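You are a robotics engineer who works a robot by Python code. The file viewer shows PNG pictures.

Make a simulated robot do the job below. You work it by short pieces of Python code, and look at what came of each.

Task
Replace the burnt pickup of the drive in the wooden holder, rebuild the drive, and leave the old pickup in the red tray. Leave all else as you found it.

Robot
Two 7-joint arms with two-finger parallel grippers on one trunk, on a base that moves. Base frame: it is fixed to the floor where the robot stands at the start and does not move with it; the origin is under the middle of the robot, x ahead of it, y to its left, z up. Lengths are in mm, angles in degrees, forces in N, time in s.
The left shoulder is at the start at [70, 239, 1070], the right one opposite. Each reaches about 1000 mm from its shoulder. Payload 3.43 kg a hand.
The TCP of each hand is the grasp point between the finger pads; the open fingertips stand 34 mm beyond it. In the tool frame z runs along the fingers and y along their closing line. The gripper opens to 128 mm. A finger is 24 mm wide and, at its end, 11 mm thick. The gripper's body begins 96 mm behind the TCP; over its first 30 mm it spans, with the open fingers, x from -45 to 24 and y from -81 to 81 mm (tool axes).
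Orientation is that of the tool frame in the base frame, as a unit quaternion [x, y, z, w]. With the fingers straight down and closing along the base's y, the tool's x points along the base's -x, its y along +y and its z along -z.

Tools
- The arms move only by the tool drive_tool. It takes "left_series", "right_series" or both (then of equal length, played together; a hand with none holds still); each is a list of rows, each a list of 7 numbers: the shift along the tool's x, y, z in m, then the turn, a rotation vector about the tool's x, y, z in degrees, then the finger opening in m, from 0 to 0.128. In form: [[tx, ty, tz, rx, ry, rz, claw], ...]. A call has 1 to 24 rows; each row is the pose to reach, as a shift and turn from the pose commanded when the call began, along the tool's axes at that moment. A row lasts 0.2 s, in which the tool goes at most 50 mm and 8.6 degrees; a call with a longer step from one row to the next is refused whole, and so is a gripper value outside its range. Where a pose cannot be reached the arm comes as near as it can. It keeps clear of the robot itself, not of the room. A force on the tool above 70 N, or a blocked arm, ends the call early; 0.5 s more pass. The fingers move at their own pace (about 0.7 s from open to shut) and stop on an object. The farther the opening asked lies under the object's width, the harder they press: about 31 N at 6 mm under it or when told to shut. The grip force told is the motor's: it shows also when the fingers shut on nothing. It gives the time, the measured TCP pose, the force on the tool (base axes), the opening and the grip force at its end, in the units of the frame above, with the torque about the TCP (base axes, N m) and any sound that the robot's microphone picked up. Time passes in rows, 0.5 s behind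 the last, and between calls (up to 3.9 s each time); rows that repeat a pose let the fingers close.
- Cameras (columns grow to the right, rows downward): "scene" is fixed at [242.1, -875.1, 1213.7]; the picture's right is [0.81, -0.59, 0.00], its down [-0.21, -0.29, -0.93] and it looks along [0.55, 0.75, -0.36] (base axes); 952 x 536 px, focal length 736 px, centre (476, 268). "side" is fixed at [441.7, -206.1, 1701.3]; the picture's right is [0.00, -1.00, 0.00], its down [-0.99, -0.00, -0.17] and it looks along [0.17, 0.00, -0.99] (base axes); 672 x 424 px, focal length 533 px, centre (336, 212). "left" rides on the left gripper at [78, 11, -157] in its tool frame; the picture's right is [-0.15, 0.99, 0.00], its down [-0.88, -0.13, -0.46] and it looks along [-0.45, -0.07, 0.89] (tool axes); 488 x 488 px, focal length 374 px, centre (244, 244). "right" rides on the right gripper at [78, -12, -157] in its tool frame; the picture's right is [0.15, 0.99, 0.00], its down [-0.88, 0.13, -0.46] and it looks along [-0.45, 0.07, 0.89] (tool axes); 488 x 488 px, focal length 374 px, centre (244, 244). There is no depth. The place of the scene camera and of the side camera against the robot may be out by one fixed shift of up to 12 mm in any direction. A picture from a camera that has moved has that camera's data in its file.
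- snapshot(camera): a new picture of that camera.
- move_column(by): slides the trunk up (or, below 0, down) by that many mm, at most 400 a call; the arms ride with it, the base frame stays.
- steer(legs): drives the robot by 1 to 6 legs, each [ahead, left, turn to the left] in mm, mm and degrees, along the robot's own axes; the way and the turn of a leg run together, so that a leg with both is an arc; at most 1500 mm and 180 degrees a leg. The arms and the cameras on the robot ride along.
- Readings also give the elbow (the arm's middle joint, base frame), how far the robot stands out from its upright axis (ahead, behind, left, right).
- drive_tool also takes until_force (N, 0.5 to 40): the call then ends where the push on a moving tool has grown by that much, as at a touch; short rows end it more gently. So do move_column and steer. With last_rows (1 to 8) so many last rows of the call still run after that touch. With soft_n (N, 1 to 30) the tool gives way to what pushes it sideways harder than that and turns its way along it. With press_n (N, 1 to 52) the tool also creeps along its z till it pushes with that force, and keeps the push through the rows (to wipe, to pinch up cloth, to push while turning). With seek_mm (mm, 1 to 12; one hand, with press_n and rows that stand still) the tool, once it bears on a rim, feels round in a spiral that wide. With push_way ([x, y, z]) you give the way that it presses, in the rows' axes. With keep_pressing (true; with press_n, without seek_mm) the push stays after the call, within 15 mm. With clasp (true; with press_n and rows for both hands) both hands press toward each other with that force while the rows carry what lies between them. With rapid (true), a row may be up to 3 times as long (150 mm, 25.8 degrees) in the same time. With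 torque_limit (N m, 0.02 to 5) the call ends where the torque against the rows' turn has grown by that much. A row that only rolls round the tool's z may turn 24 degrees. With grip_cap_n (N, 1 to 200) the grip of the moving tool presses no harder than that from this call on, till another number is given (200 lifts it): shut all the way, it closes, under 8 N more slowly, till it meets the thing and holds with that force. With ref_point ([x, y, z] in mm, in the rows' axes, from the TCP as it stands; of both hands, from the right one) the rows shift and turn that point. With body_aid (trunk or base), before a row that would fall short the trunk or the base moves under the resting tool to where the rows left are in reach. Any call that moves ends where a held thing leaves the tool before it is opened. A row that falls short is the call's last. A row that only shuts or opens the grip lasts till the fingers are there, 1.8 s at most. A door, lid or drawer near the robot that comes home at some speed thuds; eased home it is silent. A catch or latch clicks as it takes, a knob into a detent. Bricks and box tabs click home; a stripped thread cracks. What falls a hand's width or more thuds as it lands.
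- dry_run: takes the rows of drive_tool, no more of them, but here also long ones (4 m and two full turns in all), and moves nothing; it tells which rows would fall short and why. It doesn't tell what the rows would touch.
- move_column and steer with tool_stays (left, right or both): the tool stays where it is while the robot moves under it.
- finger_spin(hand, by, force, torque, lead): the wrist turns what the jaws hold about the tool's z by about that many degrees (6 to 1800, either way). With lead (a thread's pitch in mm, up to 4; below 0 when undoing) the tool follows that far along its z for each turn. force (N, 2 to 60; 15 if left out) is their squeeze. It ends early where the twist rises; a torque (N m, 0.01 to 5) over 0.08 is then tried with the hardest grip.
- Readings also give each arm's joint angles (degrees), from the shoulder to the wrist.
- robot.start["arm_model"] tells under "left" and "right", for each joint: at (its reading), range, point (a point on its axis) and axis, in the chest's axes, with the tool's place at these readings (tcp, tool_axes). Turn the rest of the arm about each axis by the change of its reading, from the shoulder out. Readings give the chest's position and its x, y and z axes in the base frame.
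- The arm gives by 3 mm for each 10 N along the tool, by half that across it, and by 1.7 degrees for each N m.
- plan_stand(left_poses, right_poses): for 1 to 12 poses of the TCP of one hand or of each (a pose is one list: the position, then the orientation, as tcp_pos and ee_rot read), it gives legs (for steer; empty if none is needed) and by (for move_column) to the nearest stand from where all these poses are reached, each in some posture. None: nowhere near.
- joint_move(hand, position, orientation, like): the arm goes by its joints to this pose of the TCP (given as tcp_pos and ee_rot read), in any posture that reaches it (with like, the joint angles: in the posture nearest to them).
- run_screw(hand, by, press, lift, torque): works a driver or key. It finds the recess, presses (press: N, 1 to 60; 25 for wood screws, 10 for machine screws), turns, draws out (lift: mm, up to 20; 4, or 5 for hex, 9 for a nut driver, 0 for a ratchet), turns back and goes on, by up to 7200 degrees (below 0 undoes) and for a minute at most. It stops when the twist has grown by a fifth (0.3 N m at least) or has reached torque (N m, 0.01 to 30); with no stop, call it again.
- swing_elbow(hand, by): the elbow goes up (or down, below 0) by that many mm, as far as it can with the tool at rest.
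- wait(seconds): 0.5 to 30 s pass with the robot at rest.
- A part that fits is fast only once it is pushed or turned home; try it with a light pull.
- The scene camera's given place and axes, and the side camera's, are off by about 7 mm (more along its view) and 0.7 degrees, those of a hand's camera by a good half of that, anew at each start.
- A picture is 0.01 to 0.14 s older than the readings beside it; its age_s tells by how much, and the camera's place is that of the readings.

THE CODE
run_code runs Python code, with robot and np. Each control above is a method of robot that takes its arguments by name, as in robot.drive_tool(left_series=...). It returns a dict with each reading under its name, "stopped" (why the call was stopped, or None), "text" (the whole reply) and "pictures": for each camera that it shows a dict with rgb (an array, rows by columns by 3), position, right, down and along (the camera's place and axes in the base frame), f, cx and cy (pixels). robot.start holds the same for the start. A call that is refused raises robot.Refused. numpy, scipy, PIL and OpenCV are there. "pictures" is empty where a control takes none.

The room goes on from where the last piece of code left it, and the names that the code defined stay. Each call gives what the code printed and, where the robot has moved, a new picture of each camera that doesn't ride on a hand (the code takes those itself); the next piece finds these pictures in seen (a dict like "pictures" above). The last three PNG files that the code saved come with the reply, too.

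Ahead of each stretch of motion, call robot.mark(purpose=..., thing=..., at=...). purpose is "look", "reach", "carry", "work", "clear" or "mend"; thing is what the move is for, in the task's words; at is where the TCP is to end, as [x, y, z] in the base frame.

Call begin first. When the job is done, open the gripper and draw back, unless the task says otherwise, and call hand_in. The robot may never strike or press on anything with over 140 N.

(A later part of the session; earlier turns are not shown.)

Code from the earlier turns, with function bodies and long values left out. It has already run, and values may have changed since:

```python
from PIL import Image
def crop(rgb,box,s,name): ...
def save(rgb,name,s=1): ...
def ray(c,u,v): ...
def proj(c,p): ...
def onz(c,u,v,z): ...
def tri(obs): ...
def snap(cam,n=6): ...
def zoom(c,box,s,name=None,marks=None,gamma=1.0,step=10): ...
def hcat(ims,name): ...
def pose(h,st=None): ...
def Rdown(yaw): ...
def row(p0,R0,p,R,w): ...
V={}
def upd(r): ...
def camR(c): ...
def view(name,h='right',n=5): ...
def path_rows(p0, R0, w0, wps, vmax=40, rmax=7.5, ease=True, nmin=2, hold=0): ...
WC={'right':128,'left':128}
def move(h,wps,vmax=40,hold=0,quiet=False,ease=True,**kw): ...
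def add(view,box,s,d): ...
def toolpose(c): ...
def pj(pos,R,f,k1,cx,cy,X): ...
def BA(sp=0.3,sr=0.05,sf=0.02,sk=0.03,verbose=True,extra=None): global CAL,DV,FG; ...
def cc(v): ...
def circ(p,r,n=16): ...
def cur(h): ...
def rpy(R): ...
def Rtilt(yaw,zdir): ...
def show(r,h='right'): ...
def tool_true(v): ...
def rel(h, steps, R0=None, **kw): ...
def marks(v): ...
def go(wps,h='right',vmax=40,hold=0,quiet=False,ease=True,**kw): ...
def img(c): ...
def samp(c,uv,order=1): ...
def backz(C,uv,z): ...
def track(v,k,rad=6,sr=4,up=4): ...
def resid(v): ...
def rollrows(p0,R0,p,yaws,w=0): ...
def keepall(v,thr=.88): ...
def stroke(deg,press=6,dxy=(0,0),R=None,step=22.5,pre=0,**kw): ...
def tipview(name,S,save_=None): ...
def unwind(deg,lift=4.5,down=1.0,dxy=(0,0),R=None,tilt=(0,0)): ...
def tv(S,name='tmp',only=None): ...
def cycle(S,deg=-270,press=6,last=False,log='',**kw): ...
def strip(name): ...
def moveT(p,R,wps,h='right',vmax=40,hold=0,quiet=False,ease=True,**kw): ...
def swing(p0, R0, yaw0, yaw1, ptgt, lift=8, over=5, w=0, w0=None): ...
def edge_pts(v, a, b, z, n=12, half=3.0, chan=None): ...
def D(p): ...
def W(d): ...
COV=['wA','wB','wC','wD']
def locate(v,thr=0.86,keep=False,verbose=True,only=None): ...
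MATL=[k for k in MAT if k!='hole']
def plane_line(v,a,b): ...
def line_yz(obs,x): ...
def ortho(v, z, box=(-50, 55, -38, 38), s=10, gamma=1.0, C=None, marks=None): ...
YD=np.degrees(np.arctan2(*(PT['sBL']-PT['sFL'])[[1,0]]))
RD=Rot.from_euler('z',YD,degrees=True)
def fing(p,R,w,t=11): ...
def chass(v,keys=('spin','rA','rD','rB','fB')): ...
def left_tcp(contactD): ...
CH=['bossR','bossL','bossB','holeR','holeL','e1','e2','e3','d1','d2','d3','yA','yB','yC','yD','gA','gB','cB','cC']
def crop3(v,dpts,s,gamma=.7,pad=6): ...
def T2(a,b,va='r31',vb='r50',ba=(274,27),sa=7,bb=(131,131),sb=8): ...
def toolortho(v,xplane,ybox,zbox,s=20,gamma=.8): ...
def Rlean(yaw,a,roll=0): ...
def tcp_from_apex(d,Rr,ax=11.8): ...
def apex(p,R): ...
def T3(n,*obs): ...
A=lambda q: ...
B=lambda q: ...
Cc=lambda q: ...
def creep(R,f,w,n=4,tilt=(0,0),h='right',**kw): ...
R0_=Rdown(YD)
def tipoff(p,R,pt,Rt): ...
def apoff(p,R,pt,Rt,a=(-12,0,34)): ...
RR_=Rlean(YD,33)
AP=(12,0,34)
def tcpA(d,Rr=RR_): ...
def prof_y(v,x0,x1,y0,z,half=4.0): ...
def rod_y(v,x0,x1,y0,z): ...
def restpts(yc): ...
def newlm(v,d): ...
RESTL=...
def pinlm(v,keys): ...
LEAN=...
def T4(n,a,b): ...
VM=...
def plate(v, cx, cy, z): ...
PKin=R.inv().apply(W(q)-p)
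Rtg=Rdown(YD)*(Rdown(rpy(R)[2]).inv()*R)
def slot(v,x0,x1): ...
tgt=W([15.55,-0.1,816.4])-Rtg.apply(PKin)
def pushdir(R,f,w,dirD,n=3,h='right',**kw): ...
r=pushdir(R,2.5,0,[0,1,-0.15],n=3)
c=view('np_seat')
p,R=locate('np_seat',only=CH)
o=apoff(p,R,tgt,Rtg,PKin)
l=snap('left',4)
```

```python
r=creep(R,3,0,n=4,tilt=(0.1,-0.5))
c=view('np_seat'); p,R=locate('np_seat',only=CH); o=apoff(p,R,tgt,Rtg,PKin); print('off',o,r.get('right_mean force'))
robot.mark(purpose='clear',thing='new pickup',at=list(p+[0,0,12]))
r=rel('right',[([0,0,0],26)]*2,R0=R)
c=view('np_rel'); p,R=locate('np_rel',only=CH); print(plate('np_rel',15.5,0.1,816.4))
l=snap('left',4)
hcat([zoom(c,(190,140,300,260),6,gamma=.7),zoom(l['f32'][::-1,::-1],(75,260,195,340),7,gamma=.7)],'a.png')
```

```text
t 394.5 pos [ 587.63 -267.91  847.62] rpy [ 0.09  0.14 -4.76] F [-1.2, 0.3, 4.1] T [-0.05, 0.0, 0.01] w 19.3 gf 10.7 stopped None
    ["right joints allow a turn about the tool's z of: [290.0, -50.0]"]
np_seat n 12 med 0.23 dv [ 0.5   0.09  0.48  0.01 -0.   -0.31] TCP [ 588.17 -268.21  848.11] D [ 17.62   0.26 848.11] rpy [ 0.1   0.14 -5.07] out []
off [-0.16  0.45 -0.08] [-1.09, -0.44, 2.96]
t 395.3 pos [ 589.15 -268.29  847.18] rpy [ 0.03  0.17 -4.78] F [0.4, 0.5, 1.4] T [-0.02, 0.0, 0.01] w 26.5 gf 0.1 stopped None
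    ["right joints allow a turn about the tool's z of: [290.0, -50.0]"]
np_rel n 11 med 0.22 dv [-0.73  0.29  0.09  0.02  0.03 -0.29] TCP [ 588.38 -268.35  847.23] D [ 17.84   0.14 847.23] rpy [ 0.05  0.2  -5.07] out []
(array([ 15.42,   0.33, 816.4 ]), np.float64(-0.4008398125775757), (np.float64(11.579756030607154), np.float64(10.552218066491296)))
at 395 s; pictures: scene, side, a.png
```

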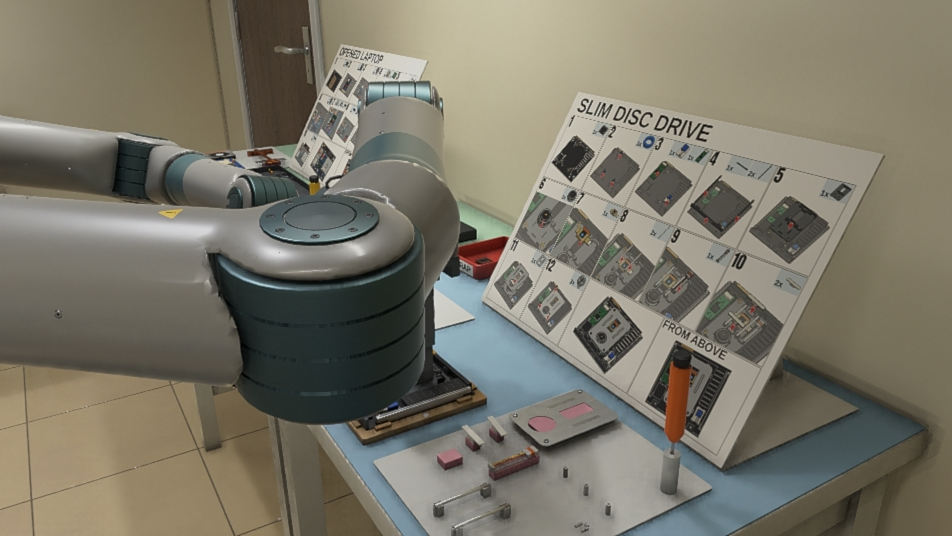

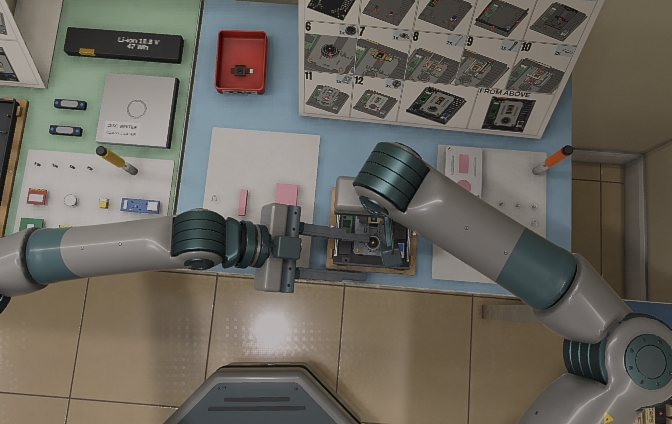

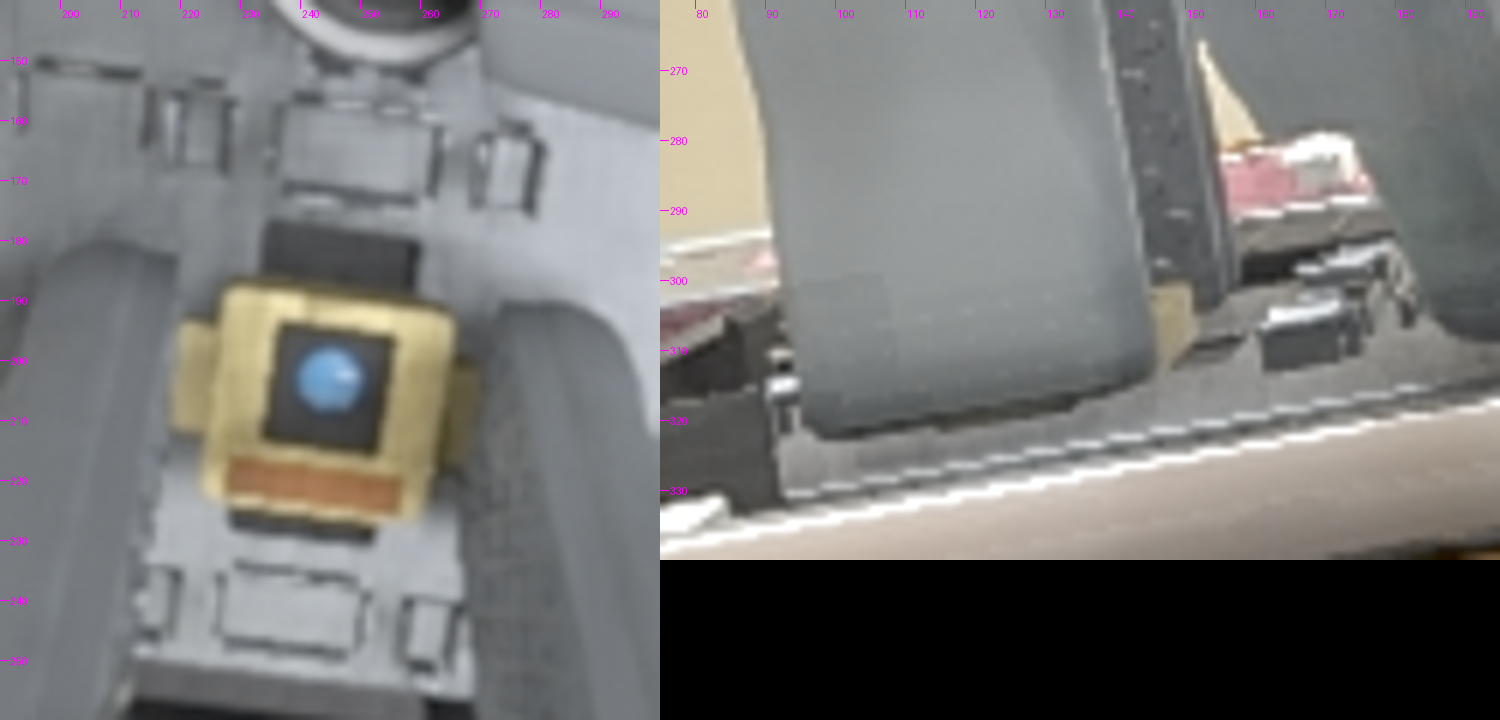

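```python
GA=tcpA([-36.1+13.1,-195.4,811.5-1.5]); hov=GA+[0,0,6.5]
robot.mark(purpose='reach',thing='left guide rod',at=list(GA))
wps=[(p+[0,0,9],R0_,26,7),(p+[-3,-25,22],Rlean(YD,6),22),(hov+[3,22,15],RR_,9),(hov+[0,0,5],RR_,9,16),(hov,RR_,9,4)]
r=moveT(p,R,wps,hold=1)
c=view('r87'); p,R=locate('r87',only=RESTL); o=apoff(p,R,GA,RR_,AP); print('off',o)
print([rod_y('r87',x0,x1,-195.4,811.5) for x0,x1 in((-48,-40),(-32,-24))])
hcat([ortho('r87',811.5,box=(-70,-2,-232,-188),s=12,gamma=1.2),ortho('r83',811.5,box=(-70,-2,-232,-188),s=12,gamma=1.4)],'a.png')
s=snap('side',4); zoom(s,(335,185,415,275),9,'b.png')
```

```text
t 397.8 pos [ 524.   -459.44  852.83] rpy [ -0.02 -33.    -4.51] F [0.0, 0.4, -0.6] T [-0.02, 0.03, 0.0] w 8.7 gf 0.0 stopped None
    ["right joints allow a turn about the tool's z of: [290.0, -40.0]"]
r87 n 7 med 0.31 dv [-0.43  0.47 -0.13  0.06  0.05  0.04] TCP [ 523.5  -458.78  852.57] D [ -30.8  -195.07  852.57] rpy [  0.05 -32.94  -4.51] out []
off [0.62 0.4  7.51]
[(np.float64(-196.07), np.float64(-1.35)), (np.float64(-195.3), np.float64(3.1))]
at 398 s; pictures: scene, side, a.png, b.png
```

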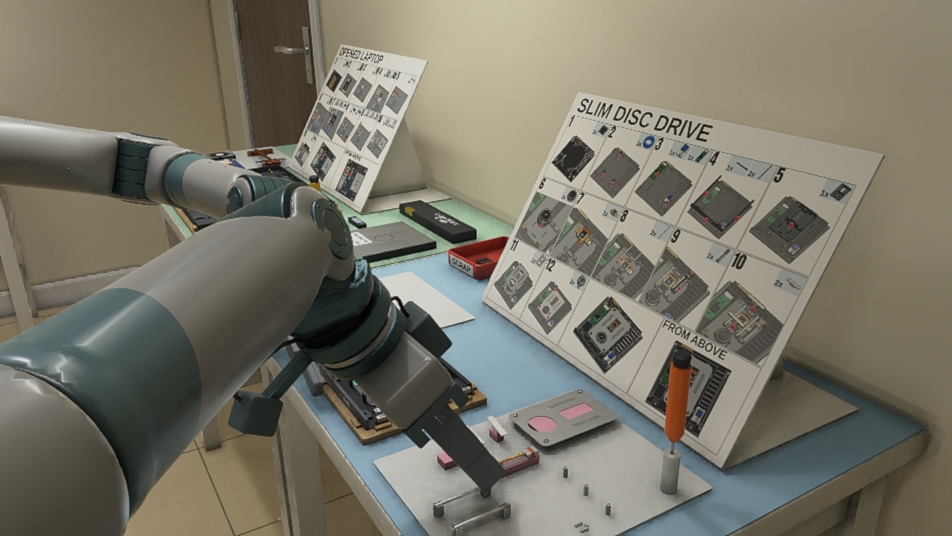

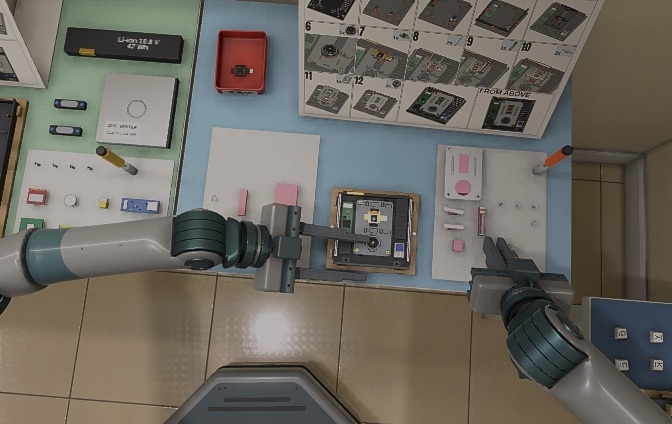

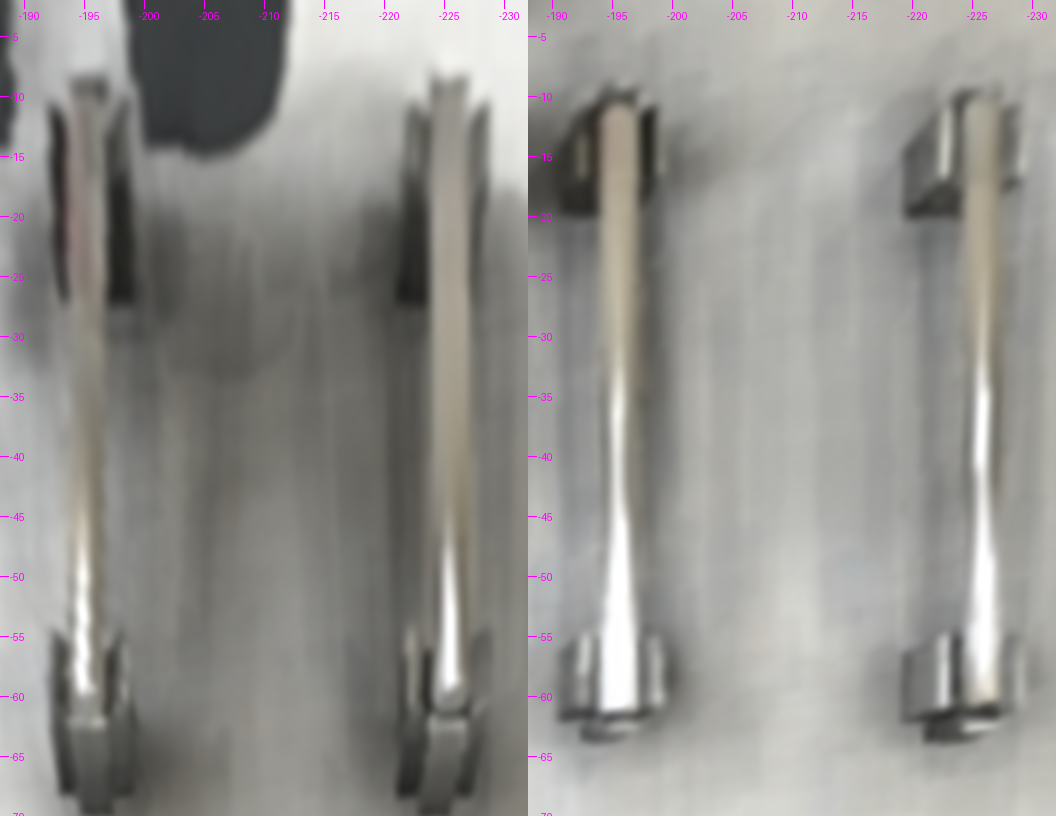

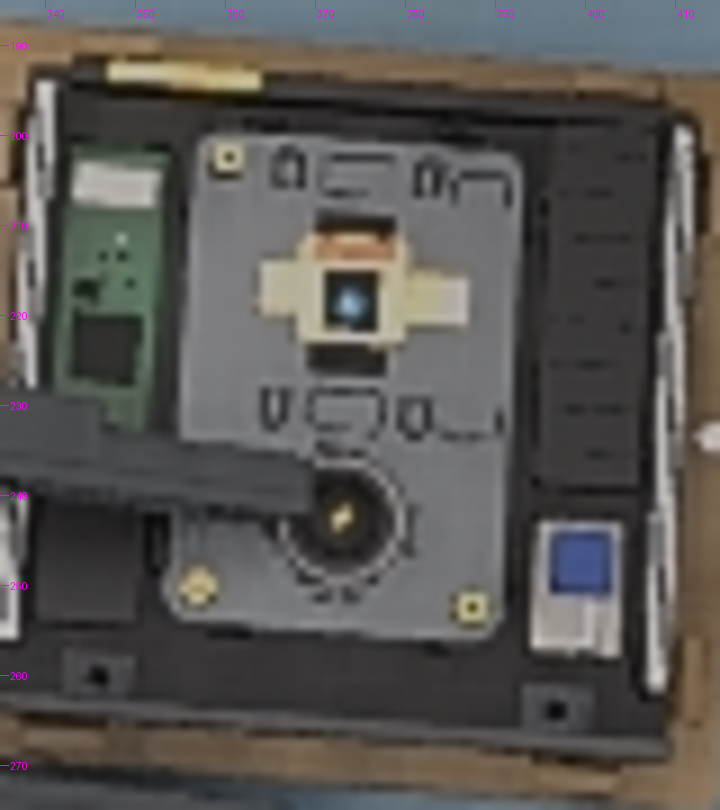

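```python
save(c['rgb'],'b.png',2)
RA=pinlm('r87',[k for k in RESTL if k not in('lens','xA2')])
GA=tcpA([-36.0+13.1,-195.2,811.5-1.5]); o=apoff(p,R,GA,RR_,AP)
r=creep(R,3,9,n=6,tilt=(-(o[0]-.3)/7,-o[1]/7))
c=view('r88'); p,R=locate('r88',only=RA); o=apoff(p,R,GA,RR_,AP); print('off',o)
zoom(c,(170,100,300,220),8,'a.png',gamma=1.2)
```

```text
t 399.5 pos [ 524.76 -458.85  846.24] rpy [ -0.15 -33.05  -4.45] F [-0.2, 0.2, -0.4] T [0.0, 0.03, 0.03] w 8.7 gf 0.0 stopped None
    ["right joints allow a turn about the tool's z of: [290.0, -40.0]"]
r88 n 8 med 0.18 dv [-0.96  0.23 -0.97  0.07  0.06  0.  ] TCP [ 523.72 -458.49  845.12] D [ -30.6  -194.77  845.12] rpy [ -0.07 -32.98  -4.49] out []
off [0.74 0.43 0.07]
at 399 s; pictures: scene, side, b.png, a.png
```

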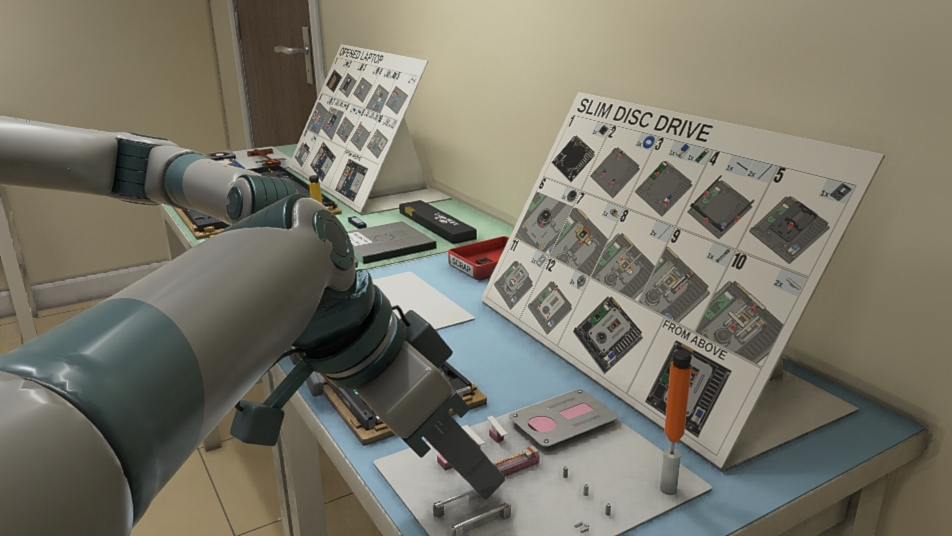

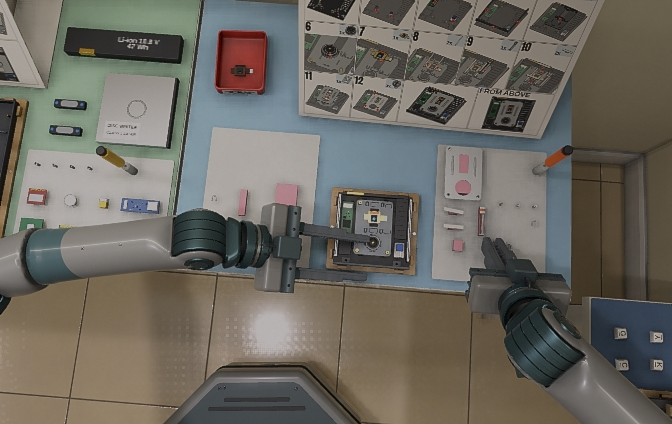

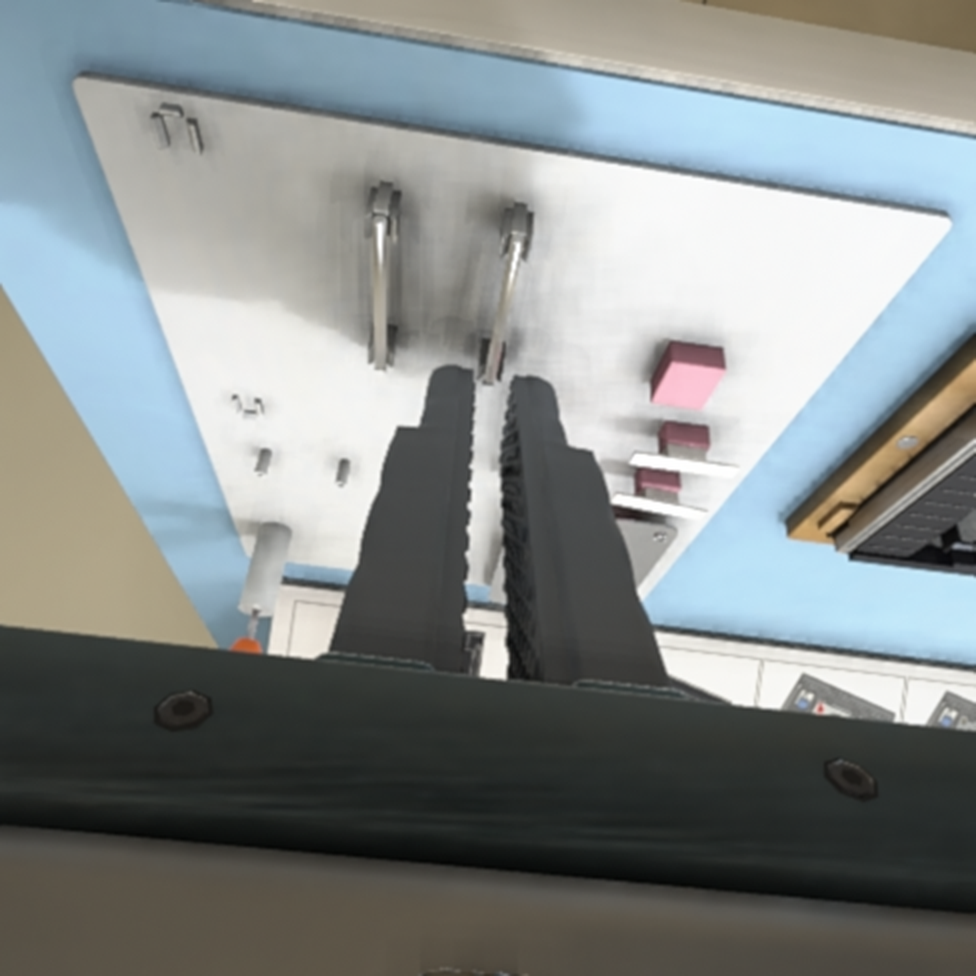

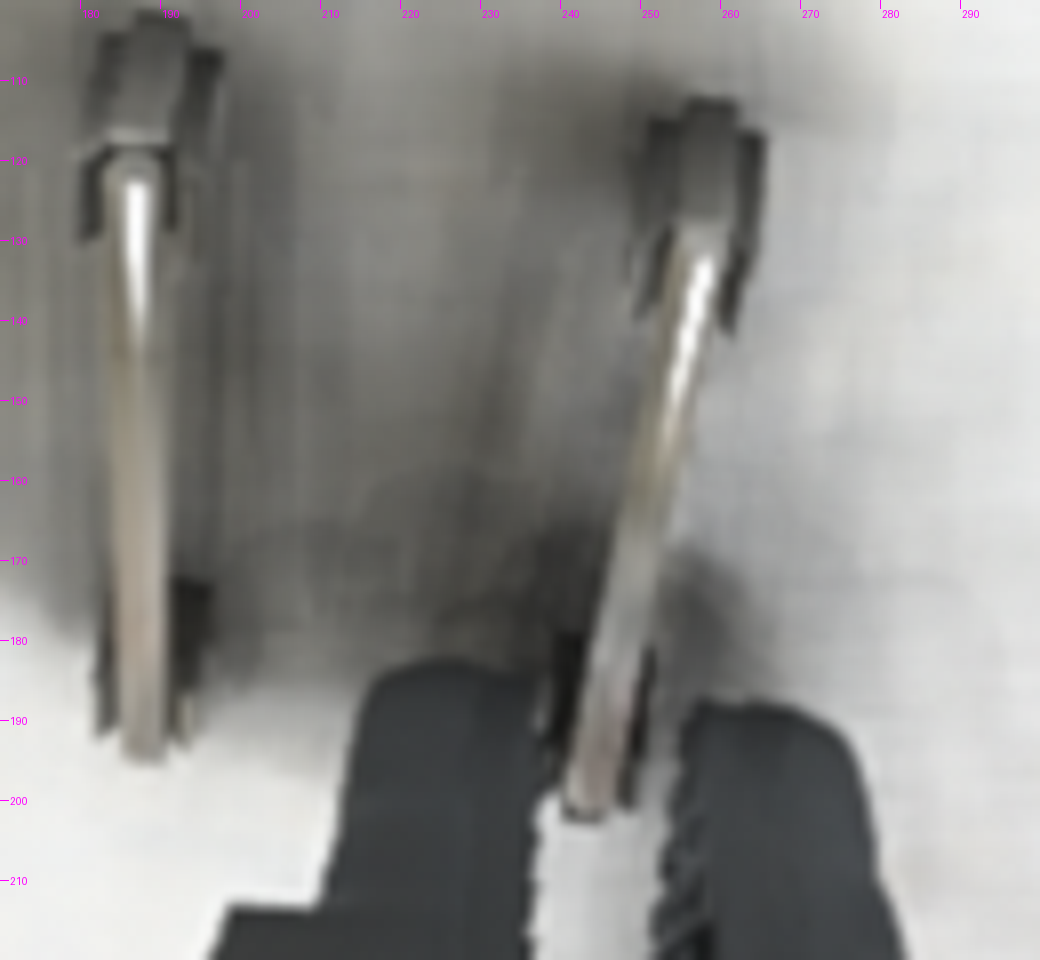

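```python
import inspect
print(RA,RESTL,LEAN,CH,MATL,VM,COV)
print(p,rpy(R),WC,GA if 'GA' in globals() else None)
l=snap('left',4); zoom(l['f32'][::-1,::-1],(55,260,195,340),7,'a.png')
c=snap('right',4); save(np.clip(c['f32'],0,255).astype(np.uint8),'b.png',2)
s=snap('side',2); save(np.clip(s['f32'],0,255).astype(np.uint8),'c.png',2)
```

```text
['xA1_r87', 'xB1_r87', 'xC_r87', 'xD_r87', 'xE_r87', 'xF_r87', 'xG_r87', 'xH_r87', 'xI_r87', 'xJ_r87', 'xK_r87'] ['xA1', 'xA2', 'xB1', 'xC', 'xD', 'xE', 'xF', 'xG', 'xH', 'xI', 'xJ', 'xK', 'lens'] ['bossR_r68', 'bossL_r68', 'bossB_r68', 'yC_r68', 'yD_r68', 'yA_r68', 'yB_r68', 'cB_r68', 'gB_r68', 'gA_r68', 'zspin', 'zr1', 'zr2', 'zc1', 'zw1', 'zw2', 'zk1', 'zk2', 'zt1'] ['bossR', 'bossL', 'bossB', 'holeR', 'holeL', 'e1', 'e2', 'e3', 'd1', 'd2', 'd3', 'yA', 'yB', 'yC', 'yD', 'gA', 'gB', 'cB', 'cC'] ['bA', 'bB', 'bC', 'bD', 'lA', 'lB', 'lC', 'lD', 's1A', 's1B', 's1C', 's1D', 's2A', 's2B', 's2C', 's2D', 'lens', 'p3', 'p2', 'p1', 'mA', 'mB', 'mD', 'mC'] ['v1', 'v2', 'v3', 'v4', 'v5', 'v6', 'v7', 'v8', 'v9', 'v10', 'p1', 'p2', 'p3'] ['wA', 'wB', 'wC', 'wD']
[ 523.72 -458.49  845.12] [ -0.07 -32.98  -4.49] {'right': 9, 'left': 50} [ 522.93 -458.86  845.05]
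at 399 s; pictures: a.png, b.png, c.png
```

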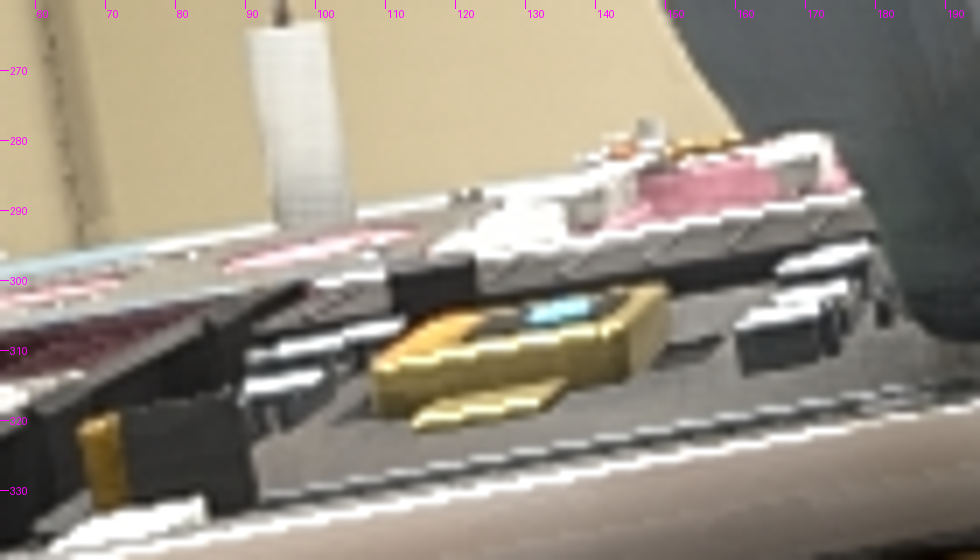

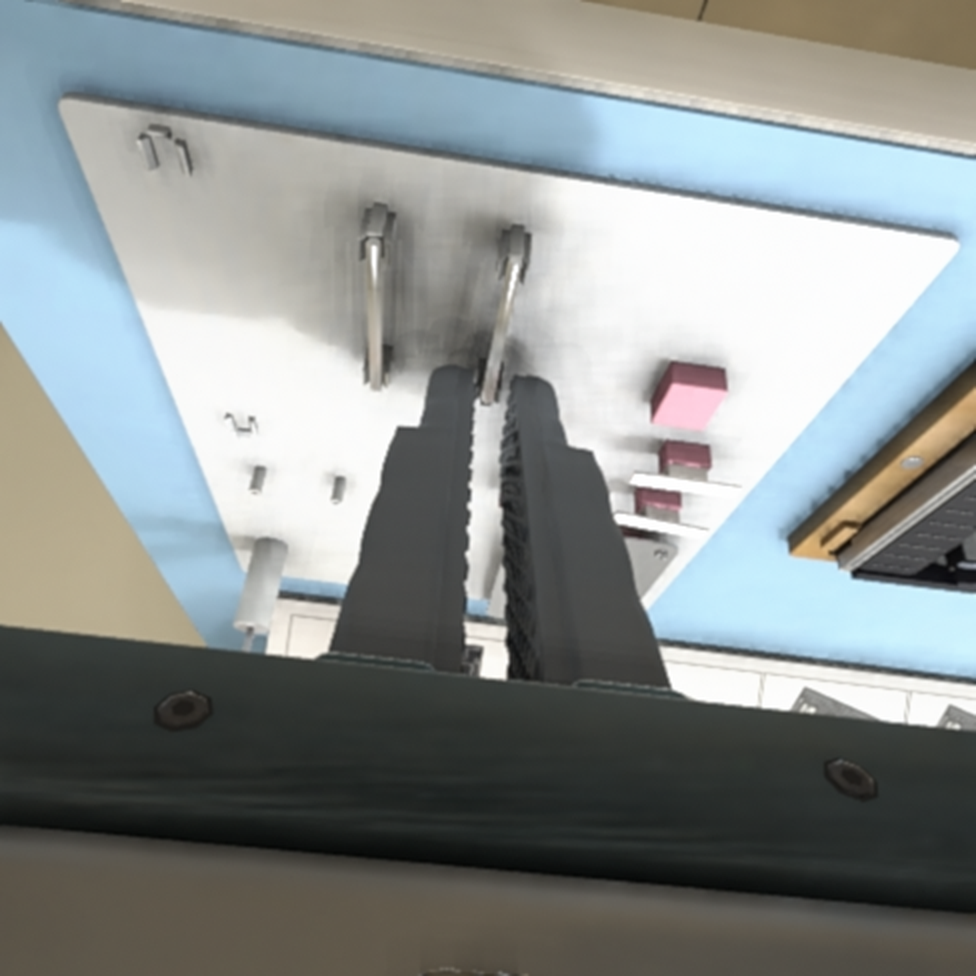

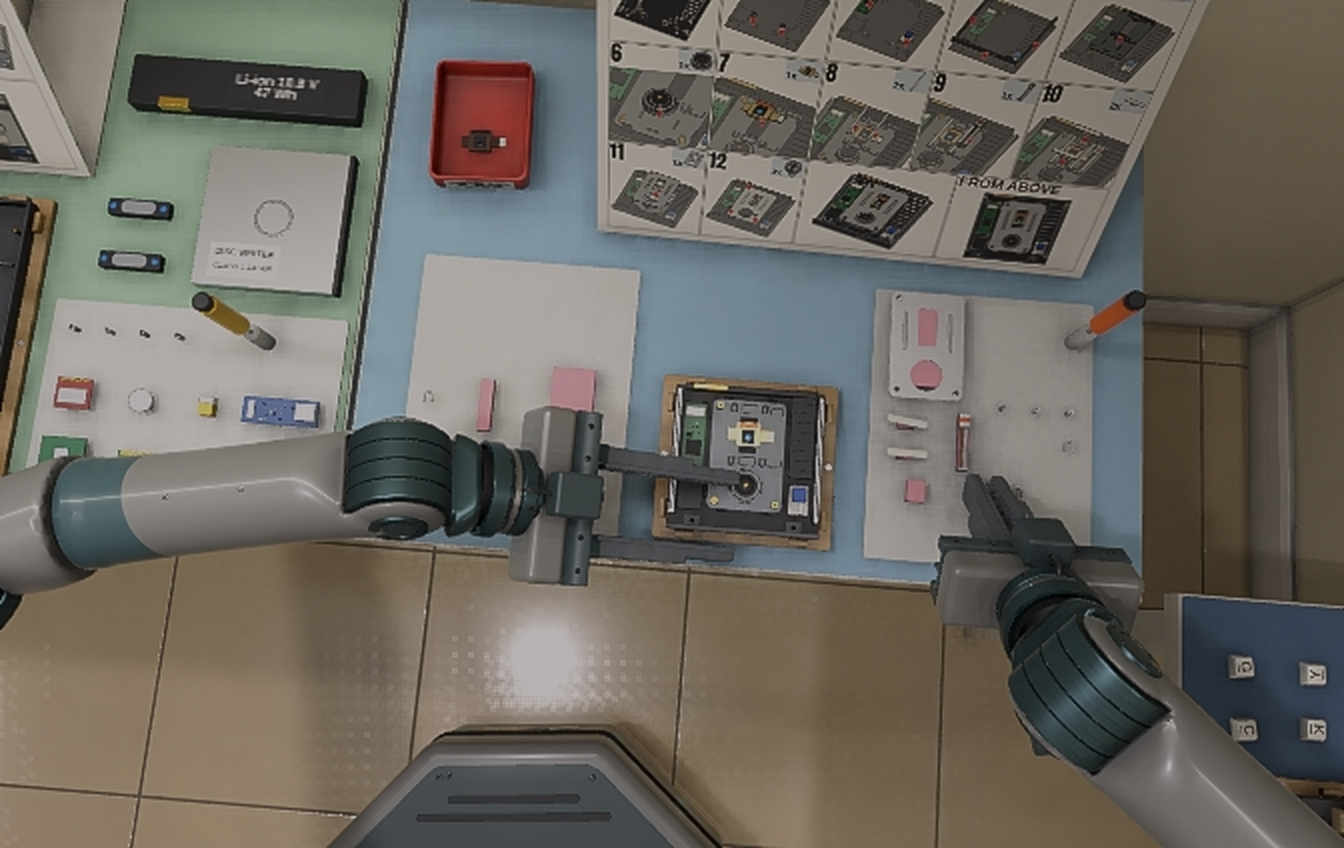

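```python
print(list(V.keys()))
for v in ['rr_seat','rl_seat','r88']:
    pp,Rr=tool_true(v); print(v,D(pp),rpy(Rr),'apex',D(pp+Rr.apply(AP)),V[v]['w'])
print(D(GA+RR_.apply(AP)))
ims=[Image.fromarray(np.clip(V[v]['f32'],0,255).astype(np.uint8)).resize((732,732),Image.BICUBIC) for v in ['rr_seat','rl_seat']]
hcat(ims,'a.png')
```

```text
['r0', 'l0', 'r1', 'r2', 'scene', 'side', 'r3', 'r4', 'r5', 'sc5', 'r6', 'sc6', 'r7', 'sc7', 'r8', 'sc8', 'r9', 'sc9', 'r10', 'r11', 'r12', 'r13', 'tmp', 'r14', 'r15', 'r16', 'r17', 'r18', 'r19', 'r20', 'r21', 'r22', 'sc22', 'r23', 'r24', 'r25', 'r26', 'r27', 'sc27', 'r28', 'cov_seat', 'r29', 'r30', 'sd30', 'sc30', 'cov_pad', 'r31', 'sc31', 'r32', 'r33', 'r34', 'sc34', 'r35', 'r36', 'fb_seat', 'r37', 'r38', 'l1', 'l2', 'r39', 'r40', 'l3', 'r41', 'l4', 'r42', 'r43', 'r44', 'r45', 'r46', 'r47', 'fb2', 'r48', 'r49', 'fb3', 'fb4', 'r50', 'r51', 'r52', 'r53', 'r54', 'r55', 'sl_seat', 'r56', 'r57', 'sl_pad', 'sl_rel', 'r58', 'r59', 'fb_seat2', 'r60', 'r61', 'fb_pad', 'fb_rel', 'r62', 'r63', 'r64', 'rb_seat', 'r65', 'r66', 'r67', 'rb_pad', 'rb_rel', 'r68', 'r69', 'rr_seat', 'r70', 'r71', 'r72', 'rr_pad', 'rr_rel', 'r73', 'r74', 'rl_seat', 'r75', 'r76', 'r77', 'rl_pad', 'rl_rel', 'r78', 'r79', 'op_seat', 'r80', 'r81', 'r82', 'r83', 'r84', 'np_pad', 'r85', 'r86', 'np_seat', 'np_rel', 'r87', 'r88']
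rr_seat [ 21.52 -13.11 846.87] [  0.13 -32.59  -4.81] apex [ 29.73 -13.04 811.76] 2.1
rl_seat [ 20.6   13.15 847.08] [ -0.08 -33.22  -4.76] apex [ 29.19  13.11 812.06] 2.6
r88 [ -30.6  -194.77  845.12] [ -0.07 -32.98  -4.49] apex [ -22.16 -194.77  810.07] 8.7
[ -22.9 -195.2  810. ]
at 399 s; pictures: a.png
```

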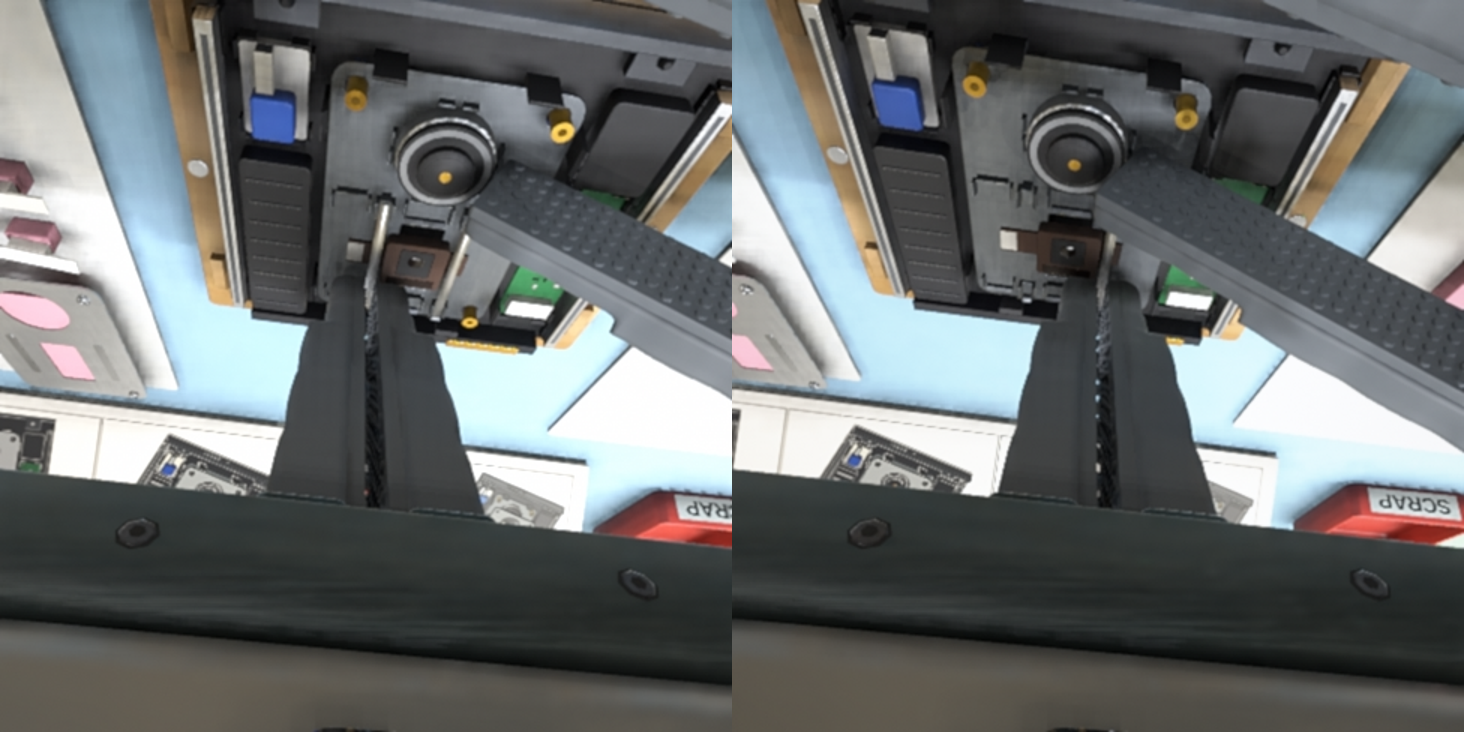

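```python
robot.mark(purpose='reach',thing='first guide rod',at=[float(x) for x in p])
r=rel('right',[([0,0,0],0)]*5,R0=R,grip_cap_n=12,soft_n=1.5)
view('ra_grip'); p,R=locate('ra_grip',only=RA,thr=.8)
print('apex',D(p+R.apply(AP)))
zoom(V['ra_grip'],(160,80,320,240),6,'a.png')
```

```text
t 400.8 pos [ 524.53 -459.26  846.35] rpy [ -0.06 -33.08  -4.51] F [1.2, 0.3, 0.3] T [0.04, -0.02, -0.01] w 2.3 gf 13.7 stopped None
    ["right joints allow a turn about the tool's z of: [290.0, -40.0]"]
ra_grip n 9 med 0.12 dv [-0.82  0.2  -0.81  0.07  0.1   0.02] TCP [ 523.55 -458.9   845.27] D [ -30.74 -195.19  845.27] rpy [  0.02 -32.98  -4.53] out ['xH_r87']
apex [ -22.3  -195.13  810.22]
at 401 s; pictures: scene, side, a.png
```

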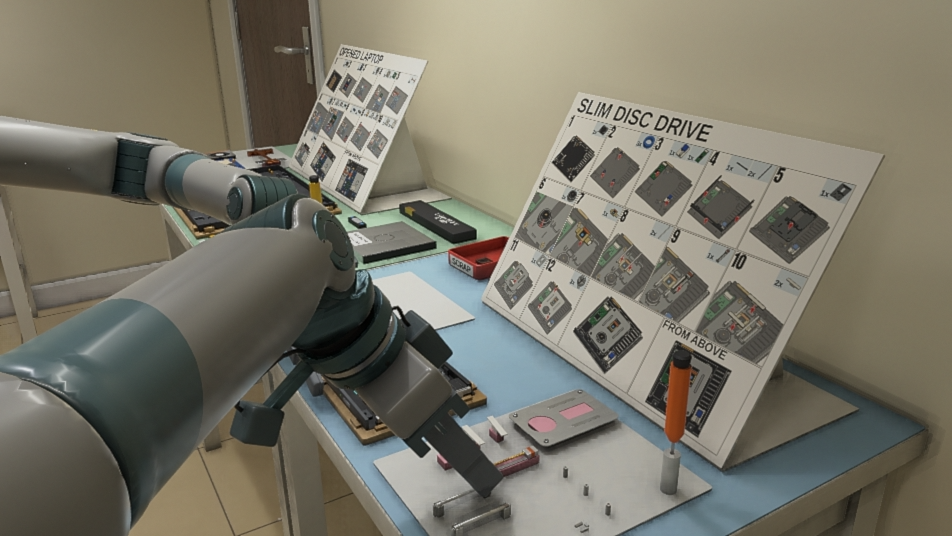

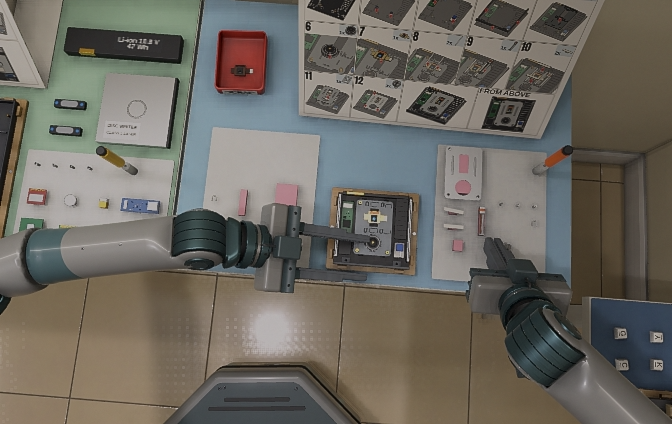

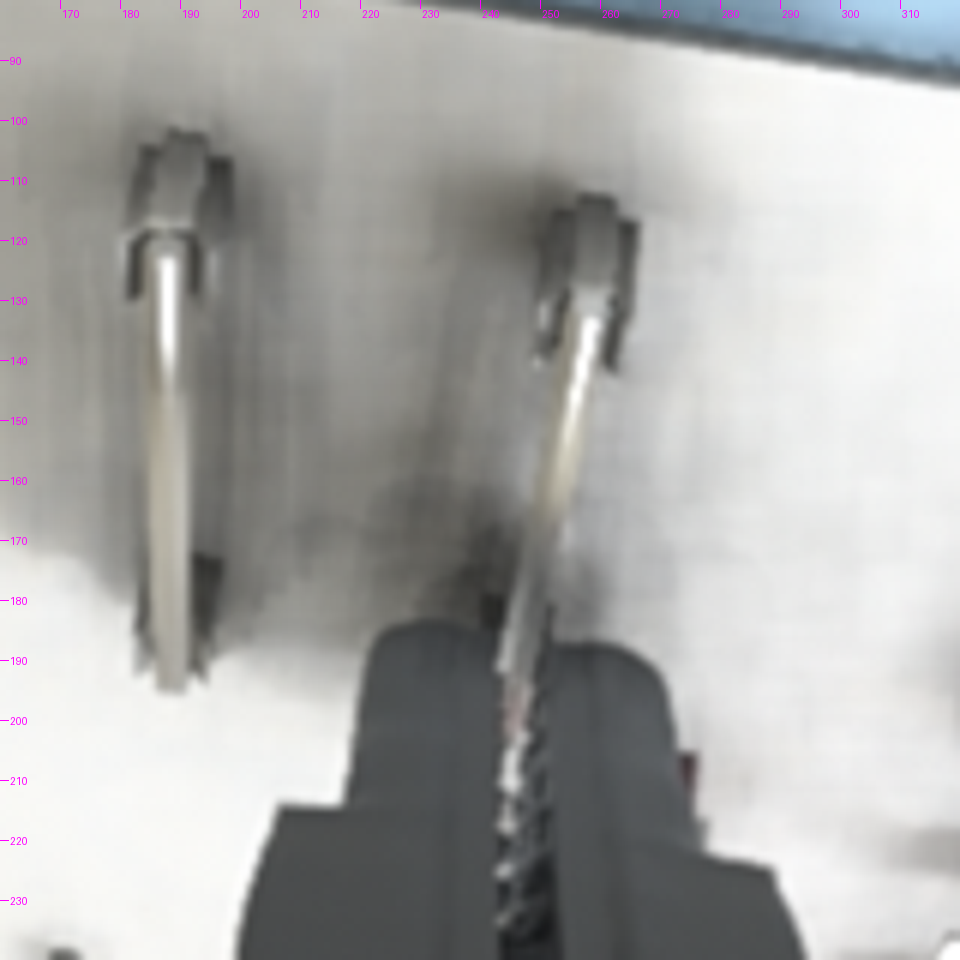

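```python
RO1=D(p+R.apply(AP))-np.array([-36.0,-195.2,811.5]); print(RO1)
SR=np.array([17.1,-13.0,814.6])+RO1
robot.mark(purpose='carry',thing='first guide rod',at=[float(x) for x in tcpA(SR)])
a0=D(p+R.apply(AP))
r=moveT(p,R,[(tcpA(a0+[0,0,8]),R,0,5),(tcpA(a0+[4,6,30]),RR_,0,15),(tcpA(SR+[-3,-25,28]),RR_,0,32),(tcpA(SR+[0,0,18]),RR_,0,18),(tcpA(SR+[0,0,6.5]),RR_,0,6)],hold=1)
view('r89'); p,R=locate('r89',only=LEAN,thr=.8)
print('apex',D(p+R.apply(AP)),'off',D(p+R.apply(AP))-SR)
C=cc('r89')
ap=D(p+R.apply(AP))
mk=[proj(C,W(ap-RO1+[dx,0,0])) for dx in(-25,-12,0)]
zoom(V['r89'],(190,80,340,230),6,'a.png',marks=mk)
l=snap('left',4); zoom(l['f32'][::-1,::-1],(55,250,195,340),7,'b.png')
```

```text
[13.7   0.07 -1.28]
t 404.3 pos [ 592.43 -282.51  854.45] rpy [ -0.04 -33.08  -4.55] F [-1.1, -0.6, 0.4] T [0.01, 0.01, -0.01] w 2.3 gf 13.1 stopped None
    ["right joints allow a turn about the tool's z of: [300.0, -70.0]"]
r89 n 18 med 0.11 dv [-0.78  0.53 -0.45  0.    0.04  0.  ] TCP [ 591.59 -281.97  853.9 ] D [ 22.18 -13.16 853.9 ] rpy [ -0.04 -33.04  -4.55] out []
apex [ 30.67 -13.15 818.85] off [-0.13 -0.21  5.53]
at 404 s; pictures: scene, side, a.png, b.png
```

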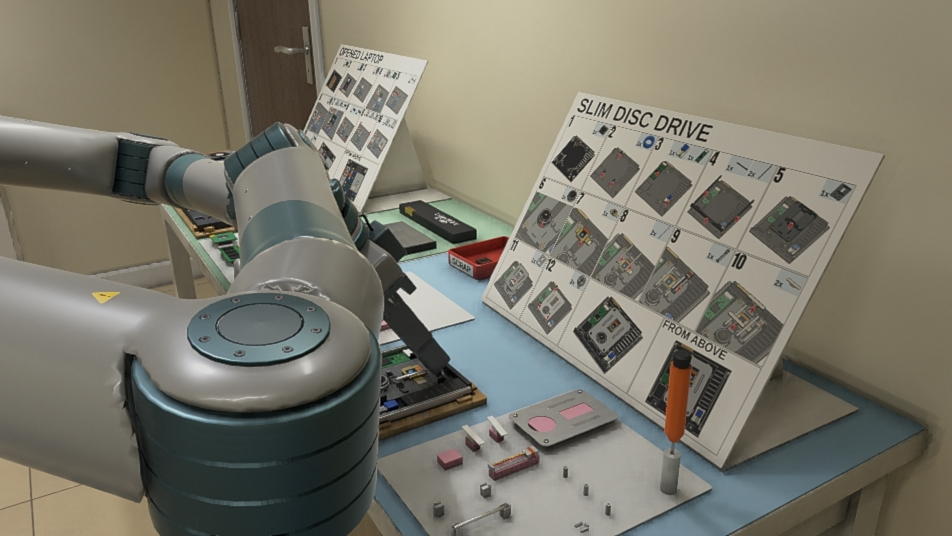

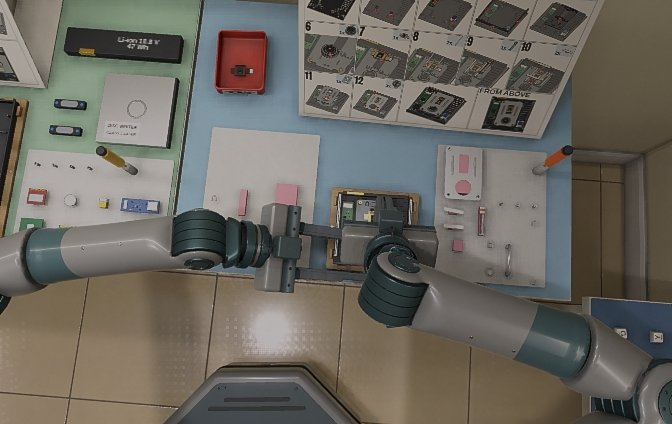

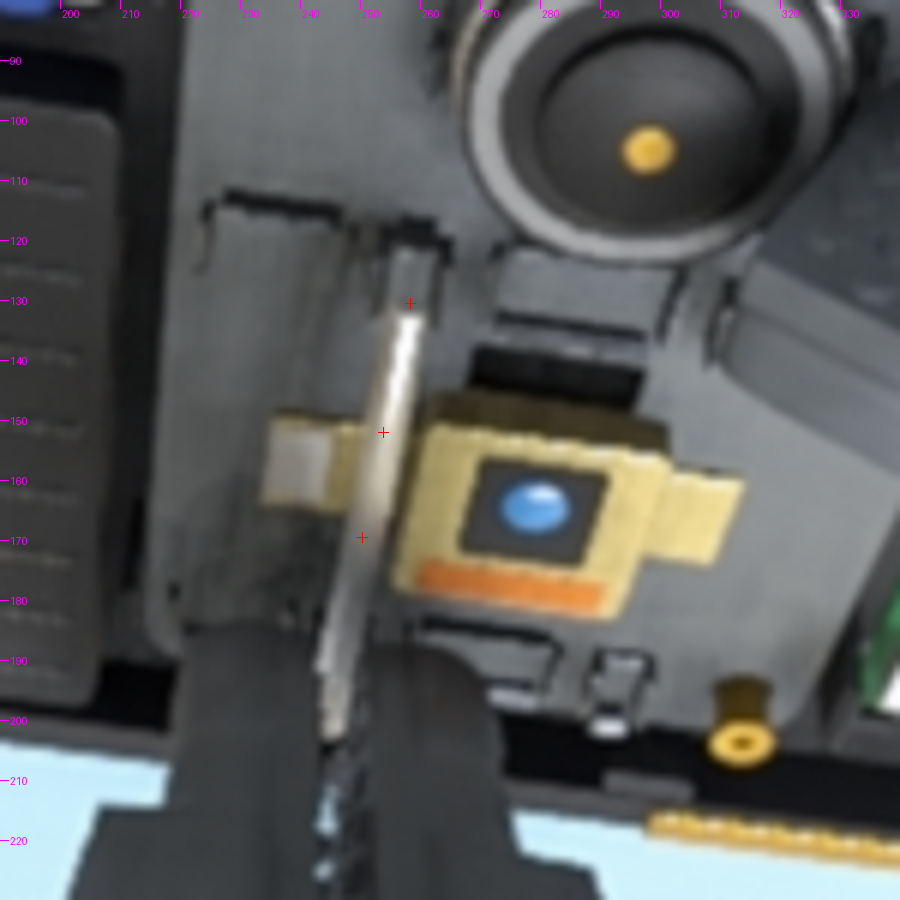

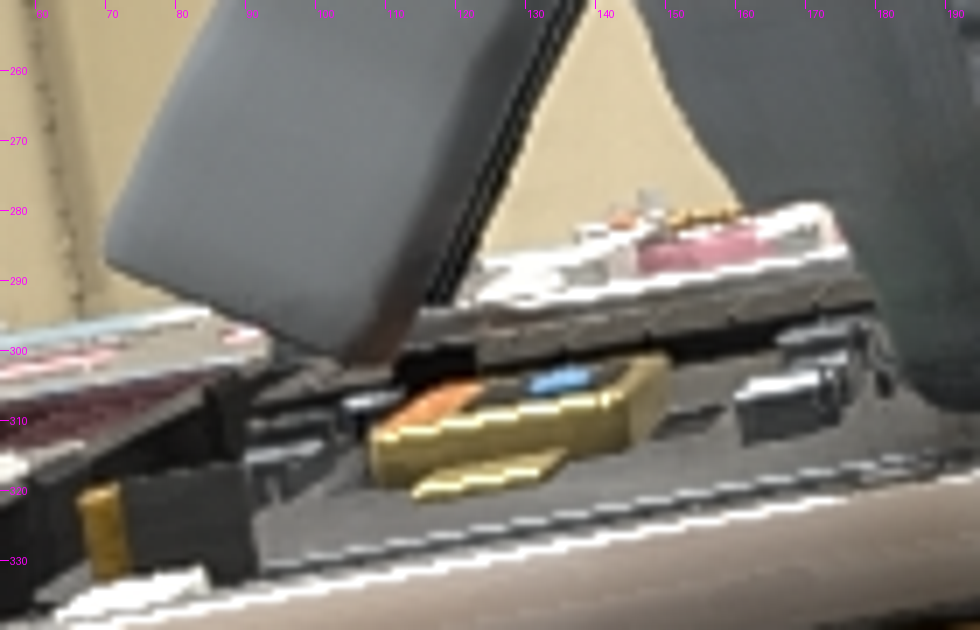

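```python
r=creep(R,3,0,n=6,tilt=(0.02,0.035))
view('r90'); p,R=locate('r90',only=LEAN,thr=.8)
print('apex',D(p+R.apply(AP)),'off',D(p+R.apply(AP))-SR)
a=zoom(V['r90'],(210,90,320,220),6); b=zoom(V['rr_seat'],(210,90,320,220),6); hcat([a,b],'a.png')
l=snap('left',4); zoom(l['f32'][::-1,::-1],(55,260,195,340),7,'b.png')
```

```text
t 405.9 pos [ 591.39 -280.98  847.62] rpy [ -0.02 -33.18  -4.55] F [0.4, 0.9, 2.0] T [0.0, -0.06, 0.01] w 2.3 gf 13.5 stopped None
    ["right joints allow a turn about the tool's z of: [300.0, -80.0]"]
r90 n 17 med 0.11 dv [ 0.61 -0.81 -0.08 -0.01 -0.   -0.04] TCP [ 592.   -281.91  847.54] D [ 22.59 -13.07 847.54] rpy [ -0.03 -33.19  -4.59] out []
apex [ 31.16 -13.06 812.52] off [ 0.36 -0.12 -0.8 ]
at 406 s; pictures: scene, side, a.png, b.png
```

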